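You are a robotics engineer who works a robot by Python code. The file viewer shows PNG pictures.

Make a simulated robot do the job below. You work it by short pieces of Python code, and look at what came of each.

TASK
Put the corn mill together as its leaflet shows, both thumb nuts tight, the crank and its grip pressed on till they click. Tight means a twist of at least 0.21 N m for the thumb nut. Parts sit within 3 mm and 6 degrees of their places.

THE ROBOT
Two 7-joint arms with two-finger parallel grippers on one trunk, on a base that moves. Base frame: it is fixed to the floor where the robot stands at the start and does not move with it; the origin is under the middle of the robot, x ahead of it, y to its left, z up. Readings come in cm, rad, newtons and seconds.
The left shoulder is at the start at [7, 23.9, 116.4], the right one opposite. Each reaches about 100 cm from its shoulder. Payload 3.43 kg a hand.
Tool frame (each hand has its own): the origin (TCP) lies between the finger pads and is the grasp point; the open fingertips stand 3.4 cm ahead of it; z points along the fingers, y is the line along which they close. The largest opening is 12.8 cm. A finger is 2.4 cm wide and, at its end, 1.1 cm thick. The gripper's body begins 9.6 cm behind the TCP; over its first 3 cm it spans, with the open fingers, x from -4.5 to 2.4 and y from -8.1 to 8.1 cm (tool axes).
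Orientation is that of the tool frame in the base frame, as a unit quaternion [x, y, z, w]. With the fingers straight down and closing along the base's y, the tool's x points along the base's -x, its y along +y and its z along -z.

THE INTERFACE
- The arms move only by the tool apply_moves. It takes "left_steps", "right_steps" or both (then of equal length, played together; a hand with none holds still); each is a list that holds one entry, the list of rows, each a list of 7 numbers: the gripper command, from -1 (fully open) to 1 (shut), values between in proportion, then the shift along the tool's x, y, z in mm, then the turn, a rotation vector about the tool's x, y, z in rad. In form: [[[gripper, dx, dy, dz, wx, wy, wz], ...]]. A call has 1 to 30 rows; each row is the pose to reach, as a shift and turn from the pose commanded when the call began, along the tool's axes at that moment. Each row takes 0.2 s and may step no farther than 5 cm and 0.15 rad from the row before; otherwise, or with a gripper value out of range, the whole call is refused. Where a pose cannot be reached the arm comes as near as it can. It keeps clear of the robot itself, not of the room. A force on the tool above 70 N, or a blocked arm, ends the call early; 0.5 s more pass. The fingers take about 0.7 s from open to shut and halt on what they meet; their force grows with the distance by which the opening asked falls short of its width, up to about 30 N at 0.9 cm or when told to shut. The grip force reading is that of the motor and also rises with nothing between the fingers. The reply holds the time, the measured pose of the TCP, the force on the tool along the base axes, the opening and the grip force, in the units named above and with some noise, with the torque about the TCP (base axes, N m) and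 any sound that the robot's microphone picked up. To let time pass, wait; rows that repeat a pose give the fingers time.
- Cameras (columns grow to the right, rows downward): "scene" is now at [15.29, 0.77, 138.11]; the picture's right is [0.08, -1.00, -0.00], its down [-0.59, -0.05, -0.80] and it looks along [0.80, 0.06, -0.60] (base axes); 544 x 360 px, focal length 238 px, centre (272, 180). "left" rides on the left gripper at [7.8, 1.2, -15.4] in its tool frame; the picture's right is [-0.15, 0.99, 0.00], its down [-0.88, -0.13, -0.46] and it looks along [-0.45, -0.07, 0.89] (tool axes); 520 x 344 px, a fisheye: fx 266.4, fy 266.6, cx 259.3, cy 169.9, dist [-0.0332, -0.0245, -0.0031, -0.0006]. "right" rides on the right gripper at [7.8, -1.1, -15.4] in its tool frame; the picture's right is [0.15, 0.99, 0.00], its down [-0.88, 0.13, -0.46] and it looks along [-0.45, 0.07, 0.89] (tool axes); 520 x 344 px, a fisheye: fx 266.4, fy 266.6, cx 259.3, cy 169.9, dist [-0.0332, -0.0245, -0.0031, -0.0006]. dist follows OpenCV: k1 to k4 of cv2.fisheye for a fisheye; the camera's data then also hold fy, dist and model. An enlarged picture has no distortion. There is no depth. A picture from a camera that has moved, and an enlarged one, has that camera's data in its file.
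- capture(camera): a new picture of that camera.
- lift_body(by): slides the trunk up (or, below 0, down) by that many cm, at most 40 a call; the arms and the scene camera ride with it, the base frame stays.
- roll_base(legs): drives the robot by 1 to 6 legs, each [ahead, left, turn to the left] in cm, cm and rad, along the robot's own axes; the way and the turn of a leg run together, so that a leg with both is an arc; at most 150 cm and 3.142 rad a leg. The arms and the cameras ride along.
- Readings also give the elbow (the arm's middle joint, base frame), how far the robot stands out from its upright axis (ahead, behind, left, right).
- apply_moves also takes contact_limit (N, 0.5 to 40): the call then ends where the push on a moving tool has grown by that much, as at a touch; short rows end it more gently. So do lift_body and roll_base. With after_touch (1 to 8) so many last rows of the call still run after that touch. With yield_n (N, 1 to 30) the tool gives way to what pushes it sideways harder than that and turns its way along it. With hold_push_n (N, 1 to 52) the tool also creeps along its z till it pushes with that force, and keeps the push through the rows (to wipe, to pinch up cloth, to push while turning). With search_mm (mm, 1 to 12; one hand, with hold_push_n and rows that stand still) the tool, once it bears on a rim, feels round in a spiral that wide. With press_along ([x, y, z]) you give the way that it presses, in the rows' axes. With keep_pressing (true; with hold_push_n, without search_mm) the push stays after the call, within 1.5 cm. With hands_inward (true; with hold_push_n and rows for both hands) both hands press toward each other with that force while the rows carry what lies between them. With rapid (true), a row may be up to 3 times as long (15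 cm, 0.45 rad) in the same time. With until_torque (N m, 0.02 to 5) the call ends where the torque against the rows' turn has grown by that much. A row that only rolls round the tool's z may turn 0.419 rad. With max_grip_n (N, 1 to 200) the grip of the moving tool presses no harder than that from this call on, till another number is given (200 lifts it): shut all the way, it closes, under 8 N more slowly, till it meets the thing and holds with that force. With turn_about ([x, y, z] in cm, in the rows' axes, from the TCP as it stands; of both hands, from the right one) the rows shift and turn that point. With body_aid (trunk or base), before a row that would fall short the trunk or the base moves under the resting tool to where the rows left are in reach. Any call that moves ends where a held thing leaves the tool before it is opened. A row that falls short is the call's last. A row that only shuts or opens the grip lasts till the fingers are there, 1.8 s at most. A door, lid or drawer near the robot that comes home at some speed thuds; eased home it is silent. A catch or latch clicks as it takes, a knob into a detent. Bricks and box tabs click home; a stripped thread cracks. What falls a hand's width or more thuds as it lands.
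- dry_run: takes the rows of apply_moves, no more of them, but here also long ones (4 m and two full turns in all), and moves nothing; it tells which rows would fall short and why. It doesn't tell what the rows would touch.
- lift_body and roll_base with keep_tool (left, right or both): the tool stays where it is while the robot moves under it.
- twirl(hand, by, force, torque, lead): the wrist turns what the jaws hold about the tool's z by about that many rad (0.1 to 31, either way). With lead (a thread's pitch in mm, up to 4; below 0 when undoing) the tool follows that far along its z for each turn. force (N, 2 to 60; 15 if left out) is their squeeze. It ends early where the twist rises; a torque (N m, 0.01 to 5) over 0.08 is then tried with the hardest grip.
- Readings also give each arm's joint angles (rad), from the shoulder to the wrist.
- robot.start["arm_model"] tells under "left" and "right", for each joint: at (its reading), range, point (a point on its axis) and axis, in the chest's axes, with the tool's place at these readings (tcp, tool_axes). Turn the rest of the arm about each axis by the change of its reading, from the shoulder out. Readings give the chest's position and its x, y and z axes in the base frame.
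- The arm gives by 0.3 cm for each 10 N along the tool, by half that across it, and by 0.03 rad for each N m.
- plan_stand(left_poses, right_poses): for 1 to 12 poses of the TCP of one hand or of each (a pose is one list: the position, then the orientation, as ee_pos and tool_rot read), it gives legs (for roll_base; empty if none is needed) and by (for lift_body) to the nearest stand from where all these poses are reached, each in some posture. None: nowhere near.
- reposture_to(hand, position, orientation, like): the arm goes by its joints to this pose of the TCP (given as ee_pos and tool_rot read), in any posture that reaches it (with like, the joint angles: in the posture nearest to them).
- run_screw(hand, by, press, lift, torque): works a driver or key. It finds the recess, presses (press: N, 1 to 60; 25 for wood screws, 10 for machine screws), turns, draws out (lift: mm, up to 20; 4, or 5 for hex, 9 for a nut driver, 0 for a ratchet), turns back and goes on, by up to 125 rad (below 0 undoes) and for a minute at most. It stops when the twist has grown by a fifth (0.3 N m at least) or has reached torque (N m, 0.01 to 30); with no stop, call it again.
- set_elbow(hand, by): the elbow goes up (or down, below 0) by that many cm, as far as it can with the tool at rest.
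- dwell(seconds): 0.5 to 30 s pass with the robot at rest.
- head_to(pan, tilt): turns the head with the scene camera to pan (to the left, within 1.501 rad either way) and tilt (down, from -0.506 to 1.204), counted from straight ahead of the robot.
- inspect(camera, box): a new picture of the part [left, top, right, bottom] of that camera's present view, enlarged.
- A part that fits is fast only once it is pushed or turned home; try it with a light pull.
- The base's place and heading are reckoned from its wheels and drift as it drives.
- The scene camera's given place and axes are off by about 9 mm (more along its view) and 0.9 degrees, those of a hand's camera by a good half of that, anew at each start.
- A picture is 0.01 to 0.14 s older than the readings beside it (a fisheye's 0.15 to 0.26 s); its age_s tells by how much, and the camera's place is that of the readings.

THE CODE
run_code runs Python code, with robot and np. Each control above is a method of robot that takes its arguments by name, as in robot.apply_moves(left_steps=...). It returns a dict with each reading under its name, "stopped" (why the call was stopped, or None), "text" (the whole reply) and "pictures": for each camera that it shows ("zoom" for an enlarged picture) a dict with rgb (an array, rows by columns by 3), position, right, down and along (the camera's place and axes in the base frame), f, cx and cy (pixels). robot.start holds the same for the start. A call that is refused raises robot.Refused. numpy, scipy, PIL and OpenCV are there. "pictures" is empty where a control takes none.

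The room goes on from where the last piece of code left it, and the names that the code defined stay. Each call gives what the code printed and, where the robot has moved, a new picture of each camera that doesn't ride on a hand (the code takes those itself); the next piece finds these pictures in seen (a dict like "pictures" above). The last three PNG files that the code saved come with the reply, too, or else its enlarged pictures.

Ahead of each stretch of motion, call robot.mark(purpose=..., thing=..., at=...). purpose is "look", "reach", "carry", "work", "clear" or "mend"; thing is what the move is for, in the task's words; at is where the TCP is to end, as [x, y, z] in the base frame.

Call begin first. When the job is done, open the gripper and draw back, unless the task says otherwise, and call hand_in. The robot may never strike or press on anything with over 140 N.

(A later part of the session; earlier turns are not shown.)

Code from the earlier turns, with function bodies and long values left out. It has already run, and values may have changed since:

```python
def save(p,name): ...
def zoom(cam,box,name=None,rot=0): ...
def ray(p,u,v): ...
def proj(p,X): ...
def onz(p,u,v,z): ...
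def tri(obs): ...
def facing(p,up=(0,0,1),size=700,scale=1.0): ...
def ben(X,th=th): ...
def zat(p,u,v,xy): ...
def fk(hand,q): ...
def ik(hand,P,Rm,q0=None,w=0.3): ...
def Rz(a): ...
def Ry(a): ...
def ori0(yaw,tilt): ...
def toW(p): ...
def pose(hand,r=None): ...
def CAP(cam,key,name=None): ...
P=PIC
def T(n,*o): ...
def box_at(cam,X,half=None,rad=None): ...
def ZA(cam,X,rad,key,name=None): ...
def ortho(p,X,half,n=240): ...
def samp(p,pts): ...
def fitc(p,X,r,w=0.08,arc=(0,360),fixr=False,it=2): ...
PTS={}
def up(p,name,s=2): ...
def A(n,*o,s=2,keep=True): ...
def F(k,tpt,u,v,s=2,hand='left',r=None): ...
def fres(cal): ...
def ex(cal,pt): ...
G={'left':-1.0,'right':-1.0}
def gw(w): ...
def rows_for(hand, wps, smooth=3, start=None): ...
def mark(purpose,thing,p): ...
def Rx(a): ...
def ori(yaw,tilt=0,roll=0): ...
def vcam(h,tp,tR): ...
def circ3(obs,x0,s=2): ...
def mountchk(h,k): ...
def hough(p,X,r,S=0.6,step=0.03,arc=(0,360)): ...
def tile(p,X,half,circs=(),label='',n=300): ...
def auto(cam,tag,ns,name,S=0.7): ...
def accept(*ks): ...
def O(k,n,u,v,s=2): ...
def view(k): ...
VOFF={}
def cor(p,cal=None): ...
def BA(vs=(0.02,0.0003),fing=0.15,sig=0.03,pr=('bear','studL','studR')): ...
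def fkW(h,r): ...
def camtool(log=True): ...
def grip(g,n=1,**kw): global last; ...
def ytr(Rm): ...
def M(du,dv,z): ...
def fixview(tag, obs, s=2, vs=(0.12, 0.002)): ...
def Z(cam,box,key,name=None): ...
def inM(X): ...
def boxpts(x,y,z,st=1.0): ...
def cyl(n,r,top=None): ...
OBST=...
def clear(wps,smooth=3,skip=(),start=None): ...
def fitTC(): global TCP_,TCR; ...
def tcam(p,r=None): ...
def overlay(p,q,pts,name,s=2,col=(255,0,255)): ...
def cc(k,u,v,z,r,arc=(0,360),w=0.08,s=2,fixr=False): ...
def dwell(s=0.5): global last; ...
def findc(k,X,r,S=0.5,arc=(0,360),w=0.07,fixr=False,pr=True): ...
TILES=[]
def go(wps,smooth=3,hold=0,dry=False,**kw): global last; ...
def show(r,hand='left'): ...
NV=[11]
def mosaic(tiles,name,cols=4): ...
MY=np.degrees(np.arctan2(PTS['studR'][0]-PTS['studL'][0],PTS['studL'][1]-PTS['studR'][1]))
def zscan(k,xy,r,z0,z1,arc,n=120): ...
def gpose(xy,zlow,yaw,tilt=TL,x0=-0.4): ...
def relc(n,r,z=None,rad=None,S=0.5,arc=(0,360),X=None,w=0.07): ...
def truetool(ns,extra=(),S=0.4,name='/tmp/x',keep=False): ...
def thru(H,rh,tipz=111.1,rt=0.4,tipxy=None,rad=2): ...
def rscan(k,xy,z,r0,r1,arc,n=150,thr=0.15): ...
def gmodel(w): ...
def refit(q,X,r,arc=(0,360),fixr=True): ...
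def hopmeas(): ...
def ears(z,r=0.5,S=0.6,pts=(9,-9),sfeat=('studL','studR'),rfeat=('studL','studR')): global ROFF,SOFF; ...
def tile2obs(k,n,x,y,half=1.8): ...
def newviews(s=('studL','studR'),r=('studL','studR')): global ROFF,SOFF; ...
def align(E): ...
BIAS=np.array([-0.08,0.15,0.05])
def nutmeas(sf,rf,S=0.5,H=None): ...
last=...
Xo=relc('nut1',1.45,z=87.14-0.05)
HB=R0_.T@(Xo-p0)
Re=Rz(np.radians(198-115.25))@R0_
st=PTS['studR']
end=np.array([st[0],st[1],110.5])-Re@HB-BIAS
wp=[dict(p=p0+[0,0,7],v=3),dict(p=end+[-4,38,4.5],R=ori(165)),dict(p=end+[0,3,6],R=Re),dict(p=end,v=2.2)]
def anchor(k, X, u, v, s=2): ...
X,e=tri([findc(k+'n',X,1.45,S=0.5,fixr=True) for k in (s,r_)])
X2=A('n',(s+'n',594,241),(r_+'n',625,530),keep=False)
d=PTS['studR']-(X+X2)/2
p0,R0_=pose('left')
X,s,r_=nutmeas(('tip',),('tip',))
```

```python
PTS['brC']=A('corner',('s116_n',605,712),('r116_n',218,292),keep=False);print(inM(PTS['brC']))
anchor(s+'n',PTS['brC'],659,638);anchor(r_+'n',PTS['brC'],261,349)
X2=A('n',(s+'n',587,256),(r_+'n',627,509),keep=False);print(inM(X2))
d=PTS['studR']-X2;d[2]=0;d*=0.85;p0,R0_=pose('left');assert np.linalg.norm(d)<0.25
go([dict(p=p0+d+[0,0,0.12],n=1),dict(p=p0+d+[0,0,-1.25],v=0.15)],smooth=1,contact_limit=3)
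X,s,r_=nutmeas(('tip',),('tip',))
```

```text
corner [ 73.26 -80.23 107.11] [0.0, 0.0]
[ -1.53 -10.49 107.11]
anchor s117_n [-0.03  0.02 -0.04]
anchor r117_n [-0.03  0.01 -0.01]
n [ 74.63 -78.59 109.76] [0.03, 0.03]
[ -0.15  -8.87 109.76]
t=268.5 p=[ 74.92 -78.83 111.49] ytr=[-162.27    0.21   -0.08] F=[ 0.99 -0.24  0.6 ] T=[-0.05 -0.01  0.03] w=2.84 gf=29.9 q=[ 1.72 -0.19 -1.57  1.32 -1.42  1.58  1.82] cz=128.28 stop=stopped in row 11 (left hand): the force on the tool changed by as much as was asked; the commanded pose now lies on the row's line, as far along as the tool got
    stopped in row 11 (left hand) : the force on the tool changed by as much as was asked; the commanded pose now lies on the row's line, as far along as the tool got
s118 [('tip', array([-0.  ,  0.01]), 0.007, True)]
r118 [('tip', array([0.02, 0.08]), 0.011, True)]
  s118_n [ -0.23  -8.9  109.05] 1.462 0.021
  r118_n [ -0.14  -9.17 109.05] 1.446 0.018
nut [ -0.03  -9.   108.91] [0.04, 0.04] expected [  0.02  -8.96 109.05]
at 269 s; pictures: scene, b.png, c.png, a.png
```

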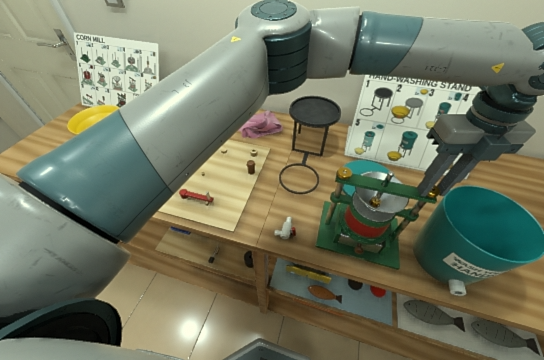

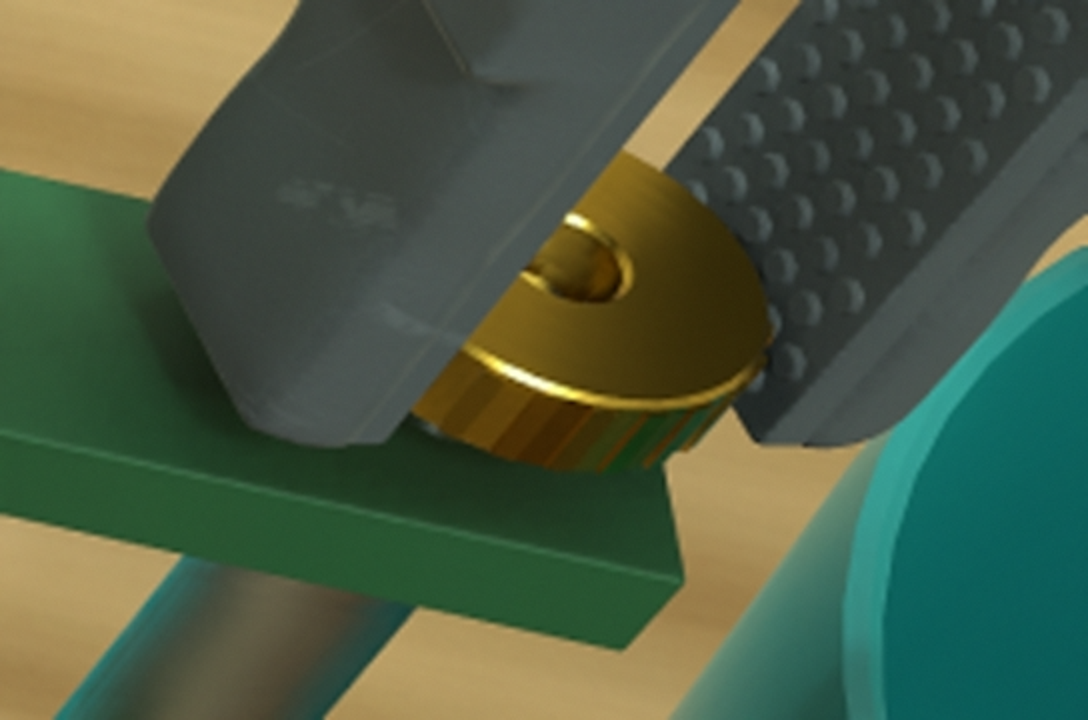

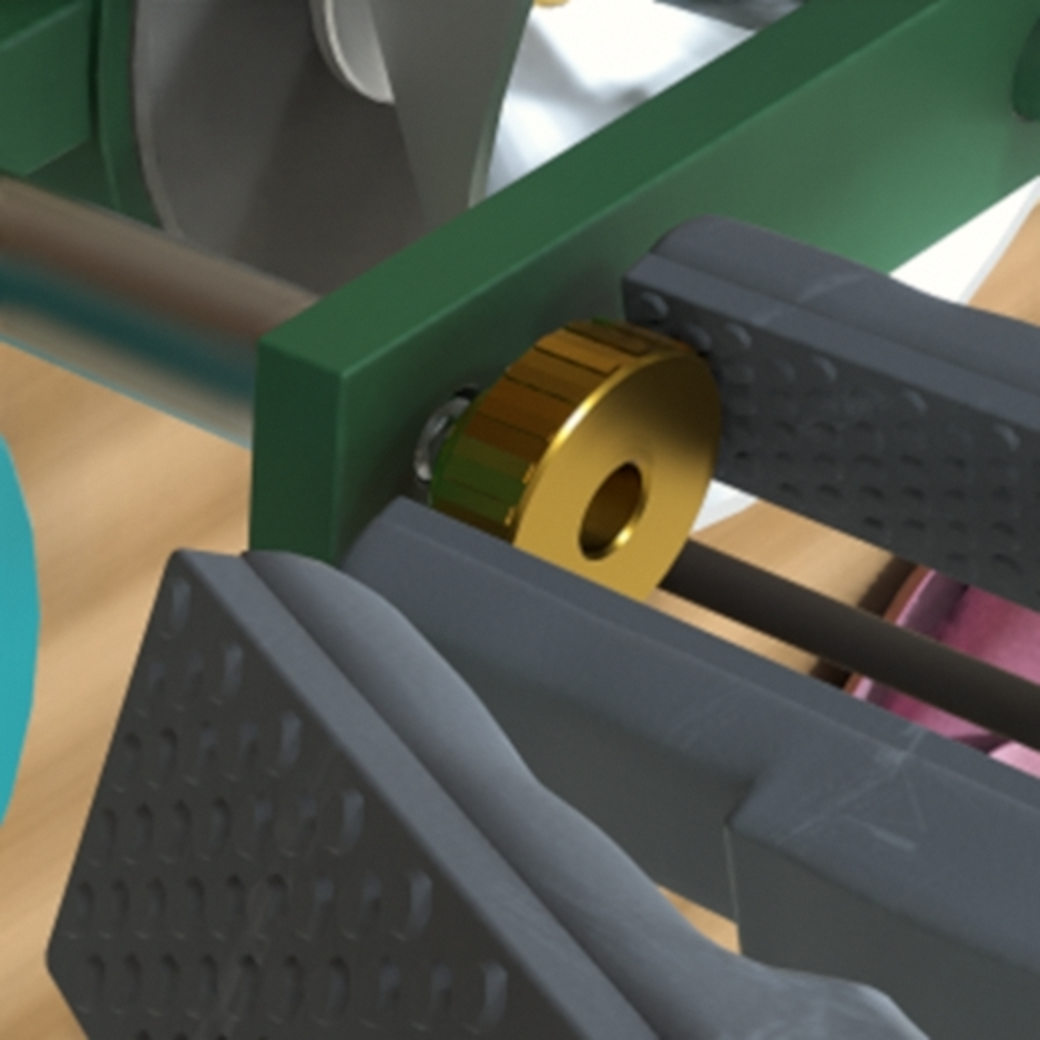

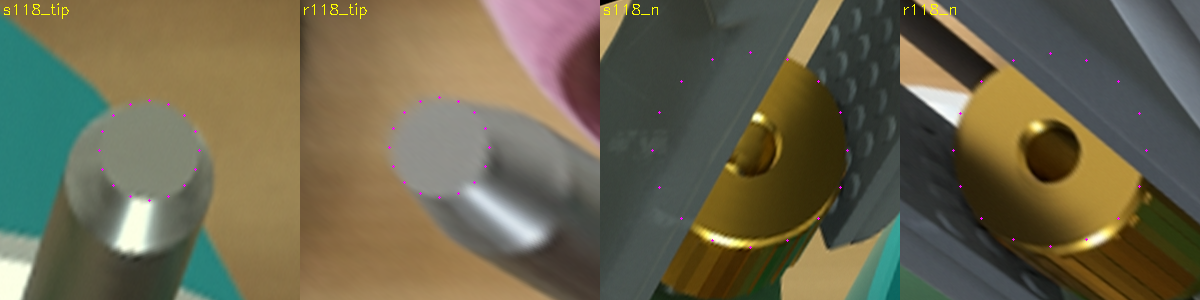

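```python
t_=robot.dry_run(left_steps=[[[1,0,0,0,0,0,0.35*i] for i in range(1,11)]])['text'];print(t_);assert 'every row' in t_
p0,R0_=pose('left');mark('work','thumb nut',p0-[0,0,0.4])
last=robot.twirl(hand='left',by=31,force=15,torque=0.32,lead=1.25);show(last);G['left']=gw(last['left_gripper_width'])
X,s,r_=nutmeas(('tip',),('tip',),H=M(0,-8.97,108.53))
```

```text
every row is in reach
t=319.4 p=[ 74.9  -78.76 110.89] ytr=[117.57   0.5    0.65] F=[ 0.24 -0.15  0.04] T=[-0.01 -0.   -0.05] w=4.43 gf=0.1 q=[ 1.72 -0.19 -1.58  1.31 -1.41  1.57  0.41] cz=128.29 stop=the twist at the wrist rose to the torque asked for
    fingers rolled : 19.076
    strokes : 9
s119 [('tip', array([-0.  ,  0.01]), 0.007, True)]
r119 [('tip', array([-0.01,  0.09]), 0.009, True)]
  s119_n [  0.    -8.96 108.53] 1.444 0.015
  r119_n [  0.01  -8.93 108.53] 1.443 0.015
nut [ -0.01  -8.96 108.55] [0.0, 0.0] expected [  0.    -8.97 108.53]
at 319 s; pictures: scene, b.png, c.png, a.png
```

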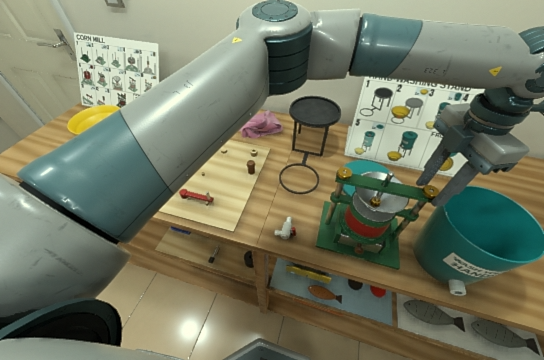

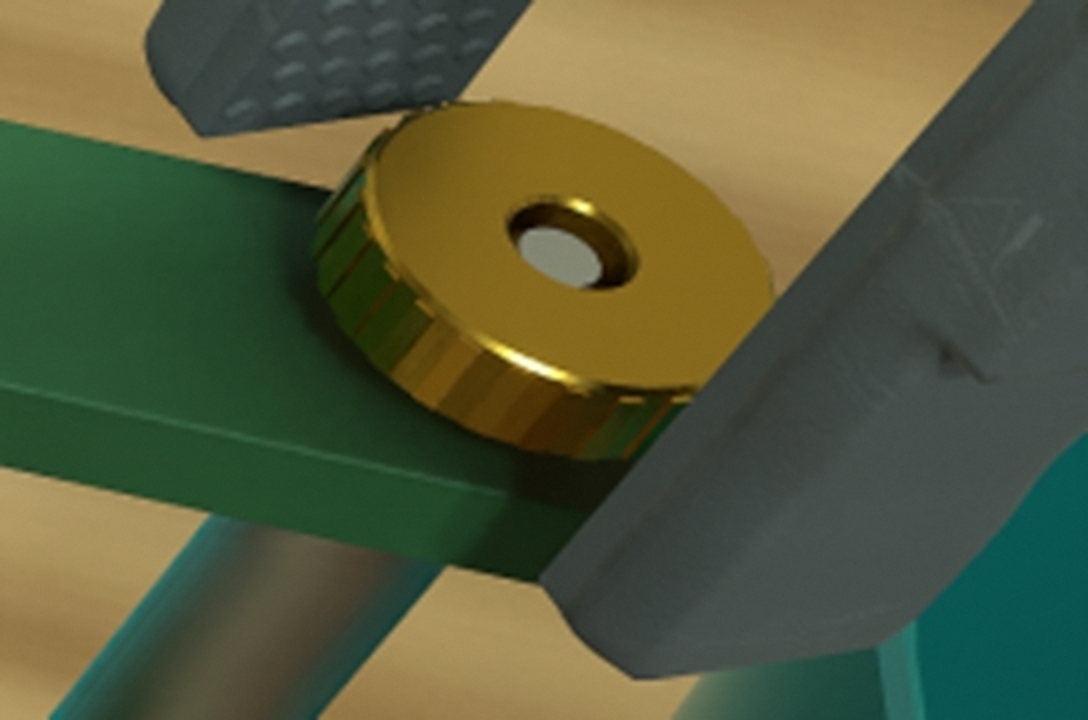

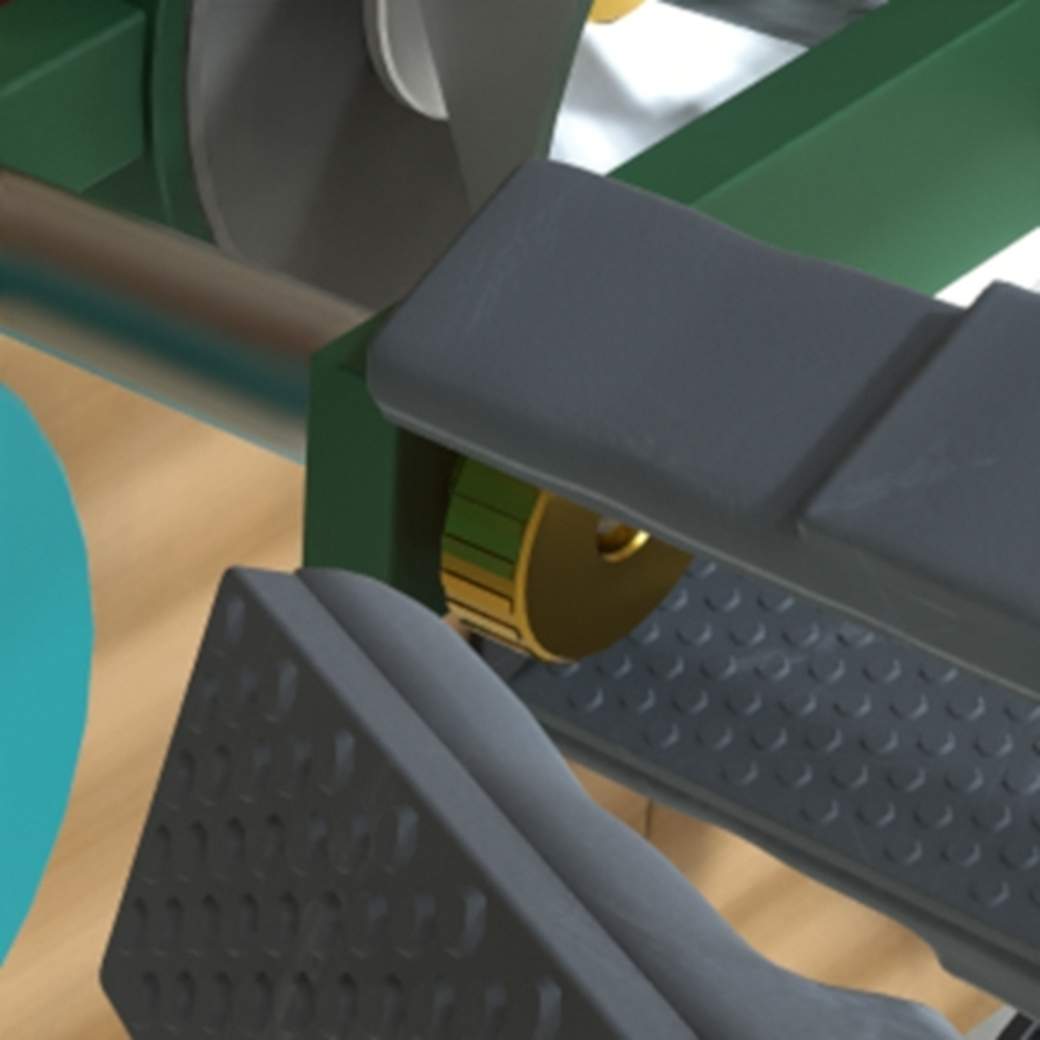

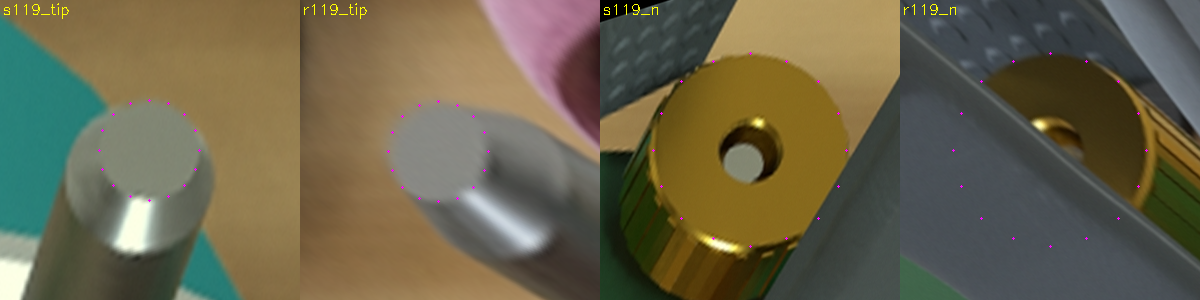

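```python
OBST['nutR']=cyl('studR',1.55,108.55)
ya=np.degrees(np.arctan2(*(PTS['hub']-PTS['pin'])[1::-1]));print(ya)
gp,gR=gpose(PTS['hub'],86.2,ya,0,0)
p0,R0_=pose('left')
wp=[dict(p=p0+[0,0,7.5],v=3),dict(p=p0+[-2,24,6],R=ori(100),g=gw(4.2)),dict(p=gp+[0,-2,14],R=gR),dict(p=gp+[0,0,4.5],v=3.5)]
assert clear(wp,skip=('nutR',))>0.8
mark('reach','crank',gp);go(wp,hold=2)
TILES.clear();p0,R0_=pose('left');Xn=relc('hub',1.1,z=88.22-0.1);Xp=relc('pin',0.35,z=91.03-0.1);mosaic(TILES,'a.png');print(np.linalg.norm((Xn-Xp)[:2]))
up(ZA('right',[71,-20,89],6,'r122_f'),'c.png')
up(ZA('scene',M(0,0,102),13,'s122_d'),'b.png')
```

```text
91.21725729964723
clearance {'postR': 2.0, 'bucket': 3.9, 'hub': 2.6, 'shaftM': 3.4, 'studR': 1.8, 'hopM': 2.7}
t=325.0 p=[ 70.92 -15.48  93.84] ytr=[91.42 -0.06  0.1 ] F=[-0.15  0.13  0.04] T=[-0.04  0.02  0.01] w=4.11 gf=0.0 q=[ 1.39  1.24 -1.65  2.   -1.74  1.36 -0.76] cz=128.33 stop=None
  l120_hub [ 70.96 -15.27  88.12] d [0.03 0.18] r 1.094 0.0
  l121_pin [ 71.18 -24.22  90.93] d [0.06 0.17] r 0.35 0.0
8.96075110842633
at 325 s; pictures: scene, a.png, c.png, b.png
```

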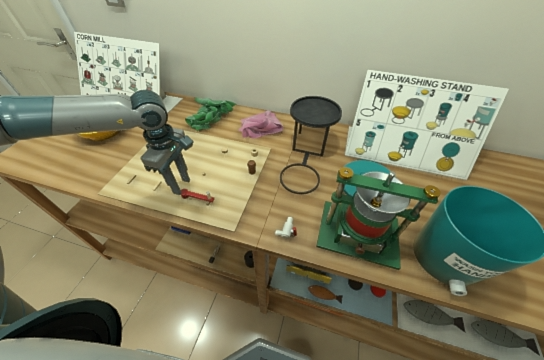

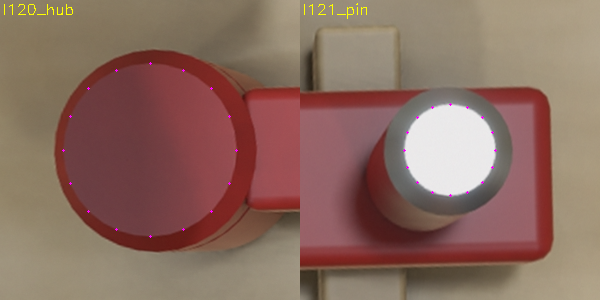

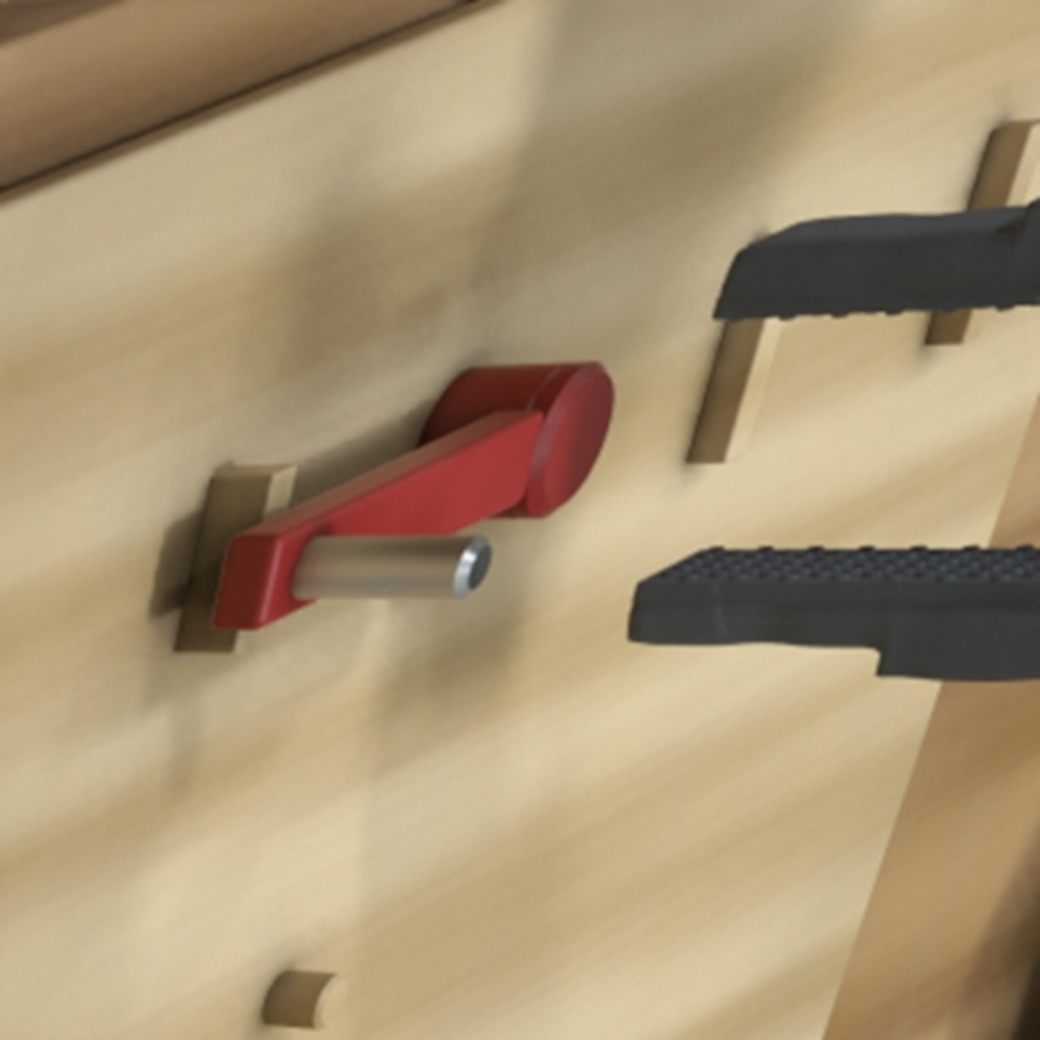

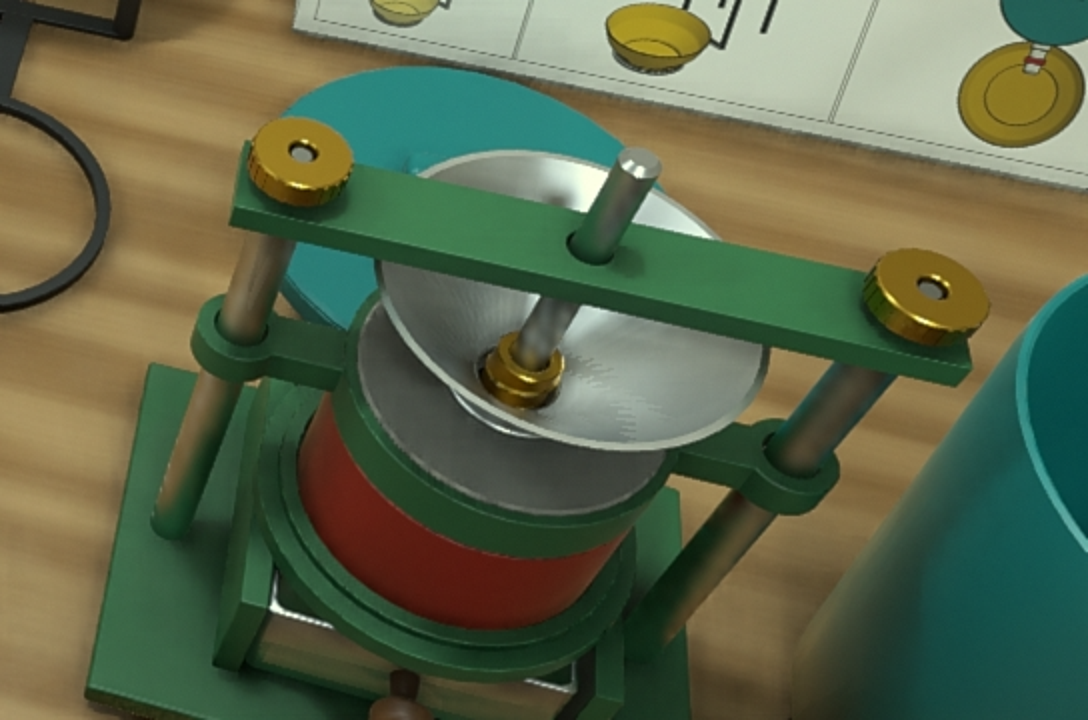

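```python
NV[0]=122;s,r_,l=newviews(s=('tip',),r=('tip',))
go([dict(p=[Xn[0],Xn[1],89.65],R=ori(91.4),v=2)],smooth=2)
grip(1,n=2);assert 2.1<last['left_gripper_width']<2.8
TILES.clear();p0,R0_=pose('left');Xn=relc('hub',1.095,z=88.22-0.1);Xp=relc('pin',0.35,z=91.03-0.1);HB=R0_.T@(Xn-p0);HE=R0_.T@(Xp-p0);print(HB,HE,np.linalg.norm((Xn-Xp)[:2]))
ya=np.degrees(np.arctan2(*(Xn-Xp)[1::-1]));print('yaw',ya);assert abs(ya-91.3)<2
UPT=R0_.T@[0,0,1.]
for n in ('hub','pin','crankend'): del OBST[n]
Re=Rz(np.radians(90+MY-ya))@R0_;end=M(0,0,114.5)-Re@HB-BIAS
wp=[dict(p=p0+[0,0,7],v=2.5),dict(p=p0+[2,-20,27]),dict(p=end+[-0.3,5,3],R=Re,v=4),dict(p=end,v=1.8)]
assert clear(wp)>0.5
mark('carry','crank',end-[0,0,2.7]);go(wp,hold=2)
p0,R0_=pose('left');TILES.clear();Xn=relc('hub',1.095,X=p0+R0_@HB);Xp=relc('pin',0.35,X=p0+R0_@HE);print(R0_.T@(Xn-p0),R0_.T@(Xp-p0))
s,r_,l=newviews(s=(),r=('tip',))
up(ZA('scene',M(0,-4.5,111.5),7.5,s+'d'),'a.png');up(ZA('right',M(0,-4.5,112),6.5,r_+'d'),'b.png');CAP('left','lx','c.png');
```

```text
s123 [('tip', array([ 0.01, -0.  ]), 0.005, True)]
r123 [('tip', array([-0.01, -0.08]), 0.027, False)]
t=326.5 p=[ 70.96 -15.27  89.54] ytr=[91.42 -0.06  0.1 ] F=[-0.59  0.16 -0.2 ] T=[0.02 0.04 0.01] w=4.11 gf=0.1 q=[ 1.31  1.21 -1.67  1.96 -1.79  1.28 -0.77] cz=128.33 stop=None
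t=327.2 p=[ 70.96 -15.31  89.53] ytr=[91.42 -0.06  0.1 ] F=[-0.12 -0.05 -0.08] T=[0.04 0.01 0.  ] w=2.54 gf=30.2 q=[ 1.31  1.21 -1.67  1.96 -1.79  1.29 -0.76] cz=128.32 stop=None
  l124_hub [ 70.96 -15.42  88.12] d [0.03 0.03] r 1.093 0.0
  l125_pin [ 71.17 -24.35  90.93] d [0.05 0.04] r 0.348 0.0
[ 0.1  -0.    1.41] [ 9.04  0.02 -1.39] 8.937934056230851
yaw 91.32673417199418
clearance {'shaftM': 1.4}
t=333.1 p=[ 74.58 -69.93 115.88] ytr=[90.44  0.04  0.16] F=[ 0.23  0.04 -0.82] T=[ 0.07 -0.02 -0.02] w=2.54 gf=30.2 q=[ 1.77  0.02 -1.51  1.56 -1.37  1.63 -0.01] cz=128.28 stop=None
  l126_hub [ 74.59 -70.04 114.47] d [ 0.   -0.01] r 1.09 0.001
  l127_pin [ 74.7  -78.84 117.26] d [0.06 0.14] r 0.359 0.022
[ 0.11 -0.    1.41] [ 8.91 -0.05 -1.39]
r128 [('tip', array([ 0.03, -0.16]), 0.005, True)]
at 333 s; pictures: scene, a.png, b.png, c.png
```

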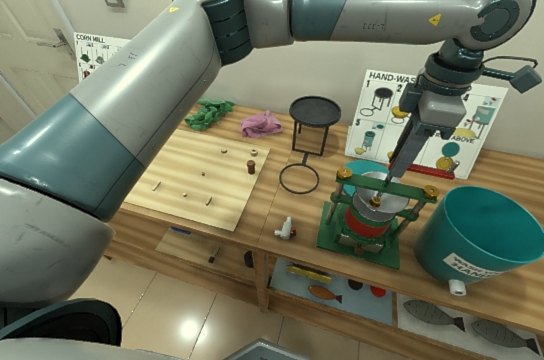

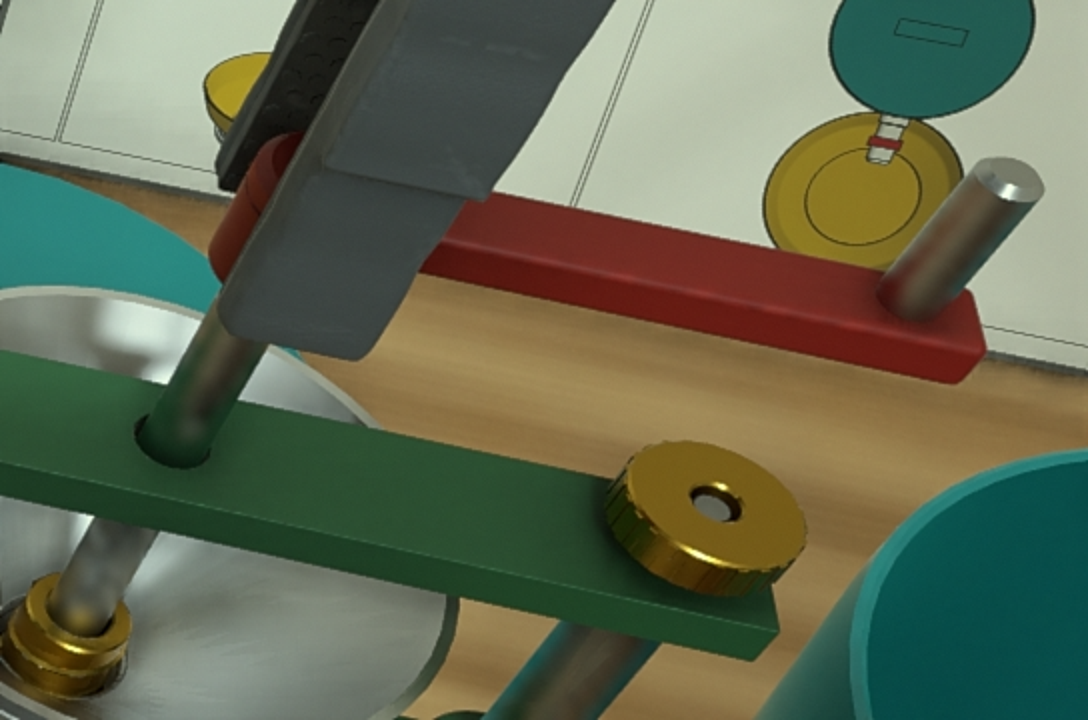

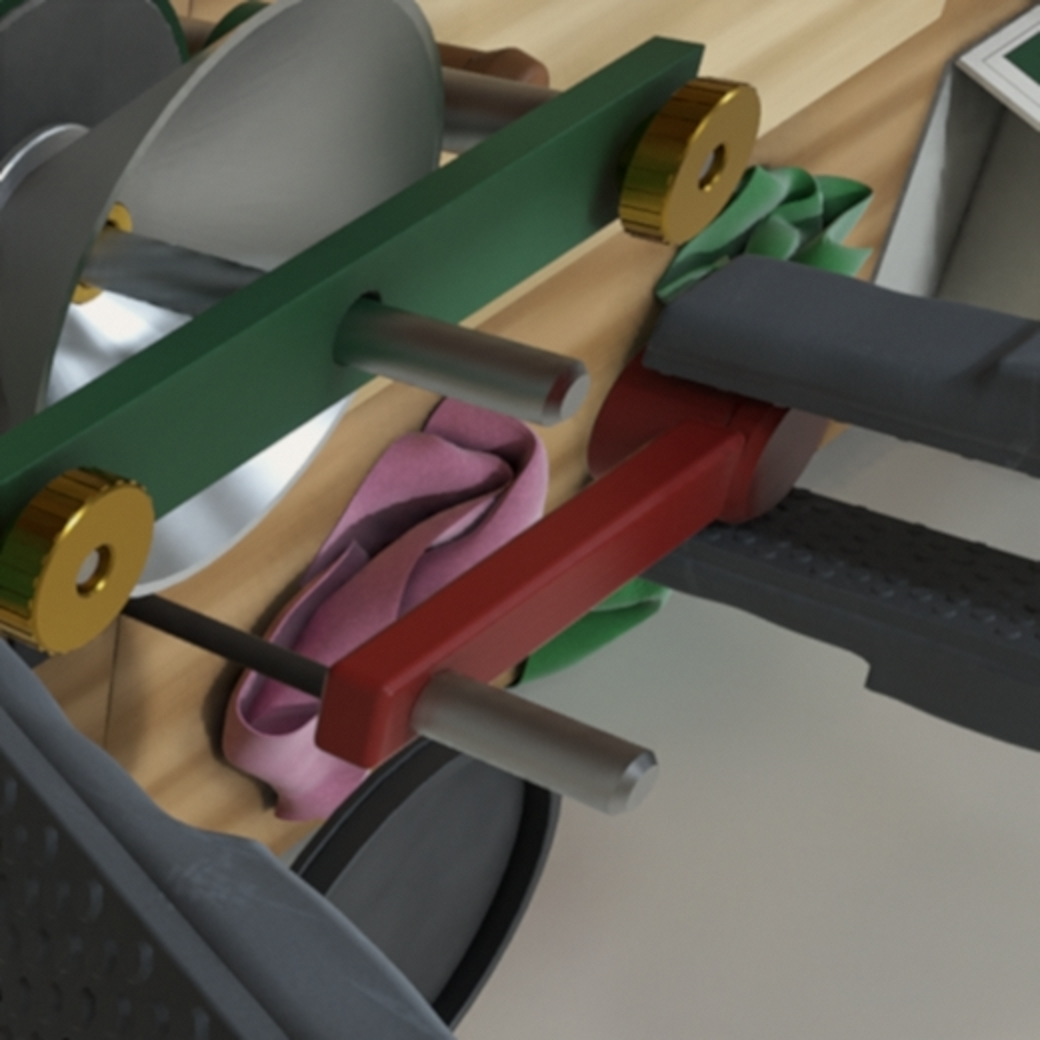

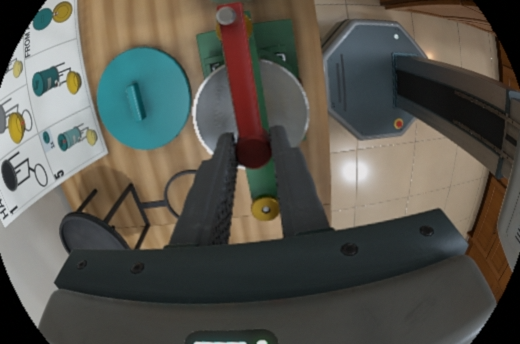

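```python
print([k for k in P.keys() if '128' in k])
p,R=pose('left'); print(p,R)
print(HB,HE)
print(OBST.keys())
```

```text
['r128_tip', 's128_d', 'r128_d']
[ 74.58 -69.93 115.88] [[ 0.01 -1.   -0.  ]
 [-1.   -0.01  0.  ]
 [-0.    0.   -1.  ]]
[ 0.1  -0.    1.41] [ 9.04  0.02 -1.39]
dict_keys(['postL', 'postR', 'mill', 'bucket', 'grip', 'tap', 'stand', 'shaftM', 'rest', 'burrM', 'holder', 'studL', 'studR', 'ringM', 'stick1', 'stick2', 'ubM', 'hopM', 'nutL', 'nutR'])
at 333 s; pictures: none, as the robot has not moved
```

```python
X=A('pin',('s128_d',1007,175),('r128_d',641,787),keep=False)
print('pin',inM(X),'hub',inM(X-R@(HE-HB)), 'reading hub', inM(p+R@HB), 'reading pin', inM(p+R@HE))
X2=A('nutRhole',('s128_d',716,501),('r128_d',93,570),keep=False); print(inM(X2))
print(proj(cor(P['s128_d']),PTS['brC'])[0]*2+.5, proj(cor(P['r128_d']),PTS['tip'])[0]*2+.5)
up(P['s128_d'],'a.png');up(P['r128_d'],'b.png')
q=CAP('left','l128_full');up(q,'c.png')
```

```text
pin [ 74.52 -78.78 117.2 ] [0.05, 0.05]
pin [ -0.26  -9.06 117.2 ] hub [ -0.22  -0.11 114.41] reading hub [ -0.1   -0.31 114.47] reading pin [ -0.14  -9.25 117.26]
nutRhole [ 74.81 -78.69 108.49] [0.01, 0.01]
[  0.03  -8.98 108.49]
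[778.76 632.62] [574.51 396.93]
at 333 s; pictures: a.png, b.png, c.png
```

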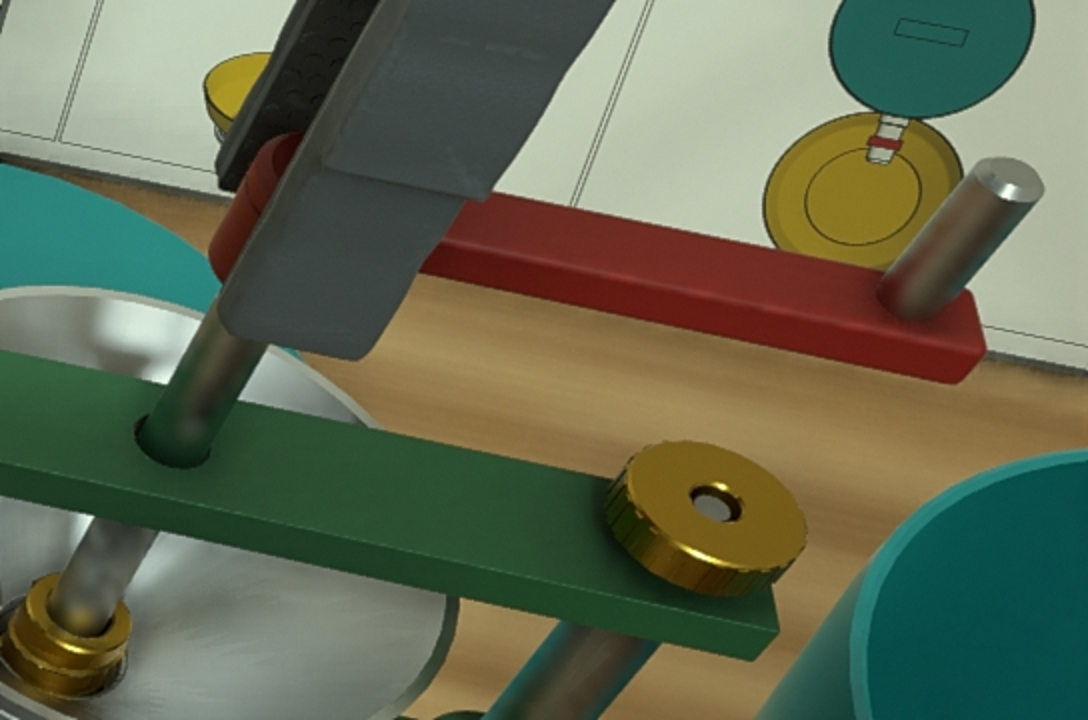

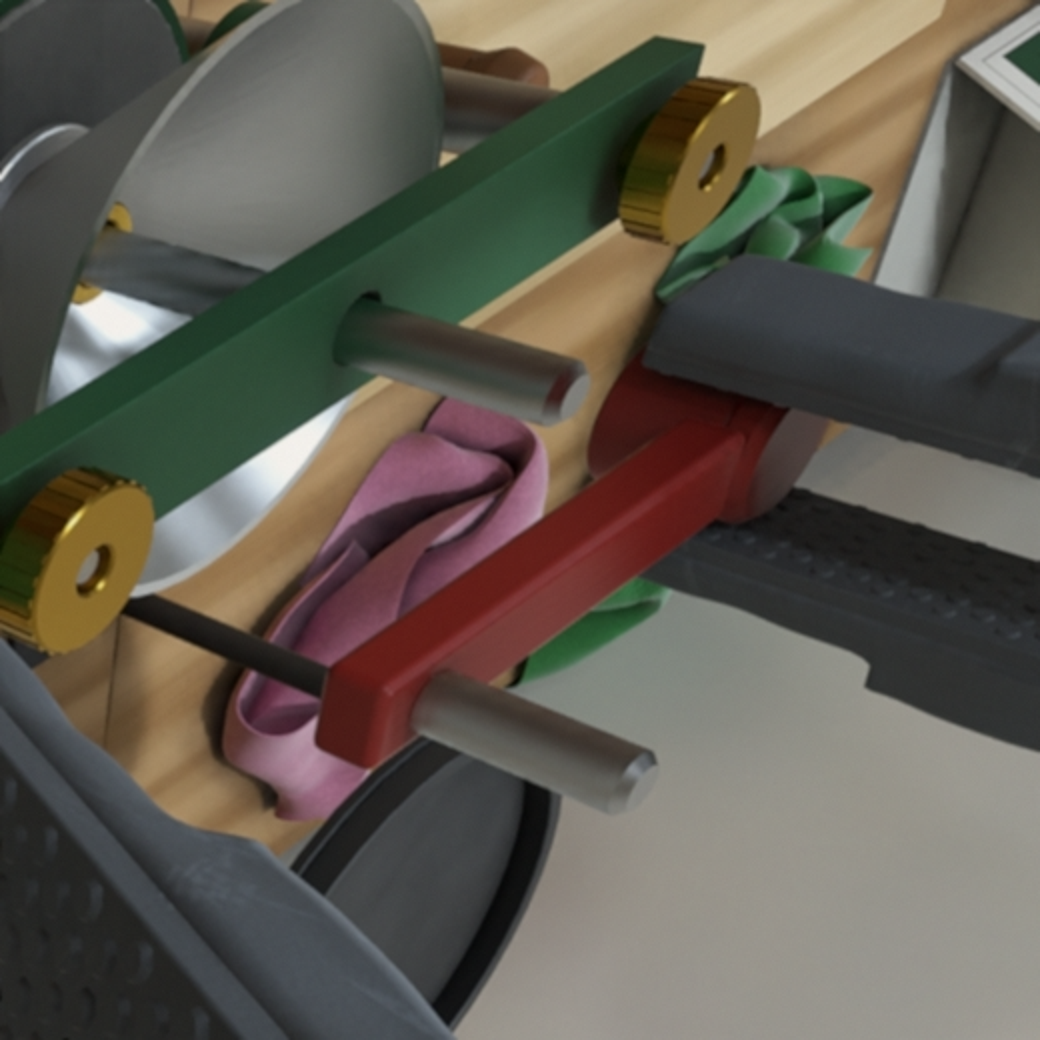

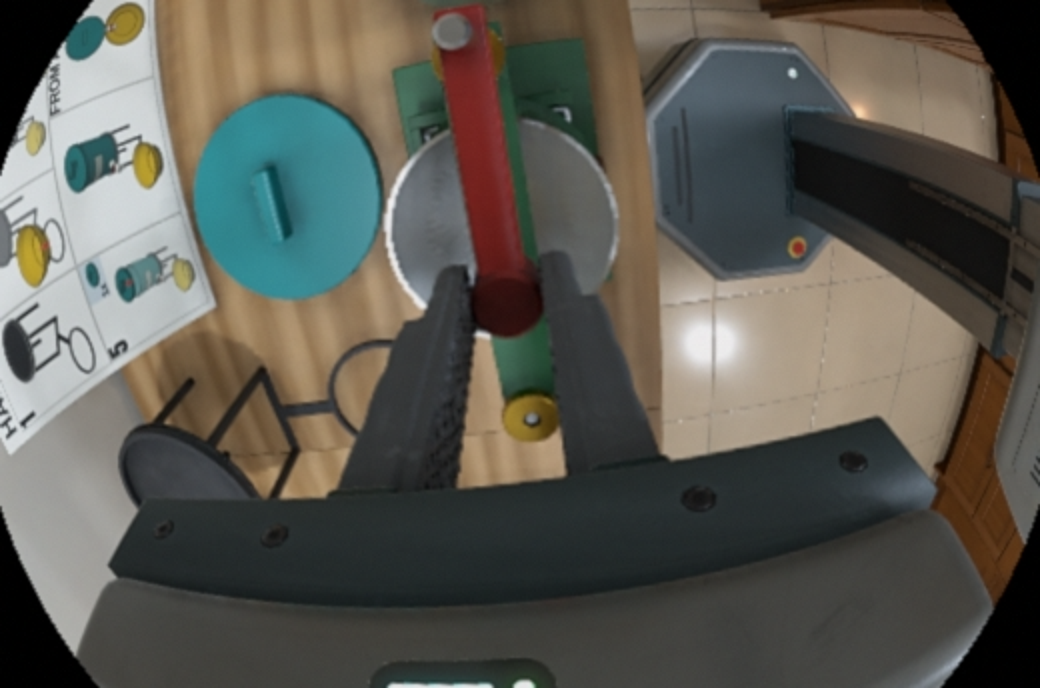

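```python
p,R=pose('left')
pA=p+np.array([0.21,0.11,-0.65])
mark('carry','crank',pA)
go([dict(p=pA,R=R,g=1,n=3)],smooth=0,hold=2)
s,r_,l=newviews(s=(),r=())
ZA('scene',M(0,-4,112),7.5,s+'d');ZA('right',M(0,-4,112),7.5,r_+'d')
up(P[s+'d'],'a.png');up(P[r_+'d'],'b.png')
p,R=pose('left');print(inM(p+R@HB+BIAS))
```

```text
t=334.2 p=[ 74.69 -69.67 115.36] ytr=[90.44  0.04  0.16] F=[-0.01  0.08 -1.19] T=[0.08 0.03 0.  ] w=2.54 gf=29.4 q=[ 1.76  0.03 -1.52  1.57 -1.38  1.63 -0.01] cz=128.28 stop=None
[ -0.07   0.1  114.  ]
at 334 s; pictures: scene, a.png, b.png
```

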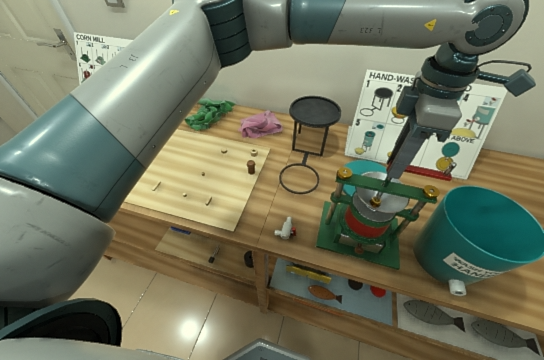

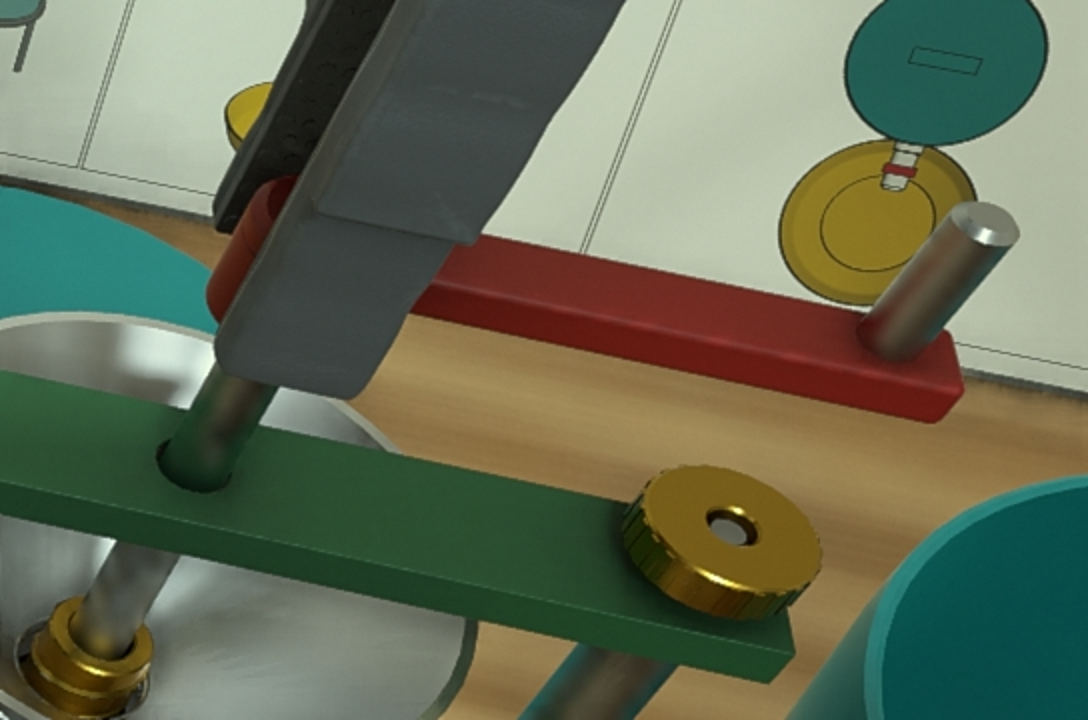

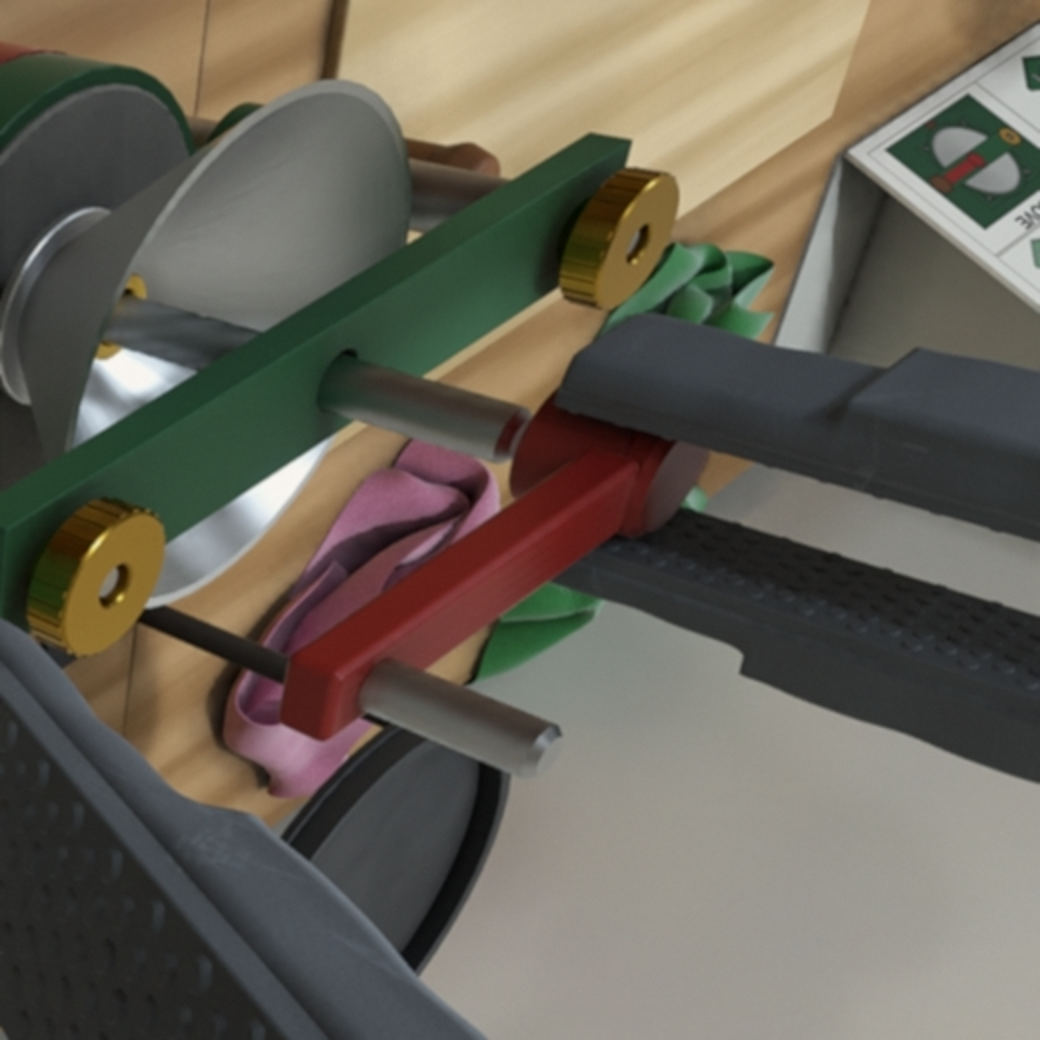

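```python
X=A('pin',(s+'d',986,220),(r_+'d',547,753),keep=False)
X2=A('nutRhole',(s+'d',733,525),(r_+'d',115,583),keep=False); print(inM(X2))
print('pin',inM(X),'hub',inM(X-R@(HE-HB)))
TILES.clear()
ZA('scene',X,2.5,s+'p');ZA('right',X,2.5,r_+'p');ZA('scene',X2,2.5,s+'n');ZA('right',X2,2.5,r_+'n')
Xp,e=tri([findc(s+'p',X,0.35,S=0.1,w=0.04),findc(r_+'p',X,0.35,S=0.1,w=0.04)]);print(inM(Xp),e,inM(Xp-R@(HE-HB)))
mosaic(TILES,'a.png')
```

```text
pin [ 74.61 -78.59 116.64] [0.04, 0.04]
nutRhole [ 74.77 -78.69 108.52] [0.02, 0.02]
[ -0.01  -8.97 108.52]
pin [ -0.17  -8.87 116.64] hub [ -0.13   0.07 113.84]
  s129_p [ -0.13  -8.94 116.64] 0.35 0.007
  r129_p [ -0.26  -8.85 116.64] 0.347 0.019
[ -0.25  -8.87 116.68] [0.04, 0.04] [ -0.21   0.07 113.89]
at 334 s; pictures: a.png
```

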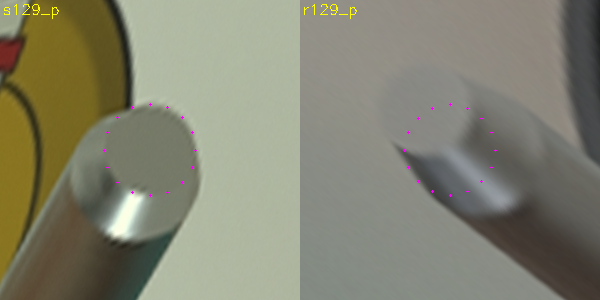

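```python
TILES.clear()
Xp,e=tri([findc(s+'p',X,0.35,S=0.1,w=0.04),findc(r_+'p',M(0.05,-8.67,116.64),0.35,S=0.04,w=0.03,fixr=True)]);print(inM(Xp),e,inM(Xp-R@(HE-HB)))
q=cor(P[r_+'p']);Xq,e=tri([findc(s+'p',X,0.35,S=0.1,w=0.04),(q,*proj(q,M(0.05,-8.67,116.64))[0])]);print(inM(Xq),e,inM(Xq-R@(HE-HB)))
print(q['position'],cor(P[s+'p'])['position'])
mosaic(TILES,'a.png')
ZA('right',M(0,0,111.8),3.5,r_+'h');up(P[r_+'h'],'b.png')
```

```text
s129_p [ -0.13  -8.94 116.64] 0.35 0.007
  r129_p [  0.04  -8.67 116.64] 0.35 0.014
[ -0.17  -8.91 116.71] [0.03, 0.03] [ -0.13   0.04 113.92]
  s129_p [ -0.13  -8.94 116.64] 0.35 0.007
[ -0.17  -8.91 116.71] [0.03, 0.03] [ -0.12   0.03 113.91]
[  53.42 -105.34  126.86] [ 34.98 -55.79 147.5 ]
at 334 s; pictures: a.png, b.png
```

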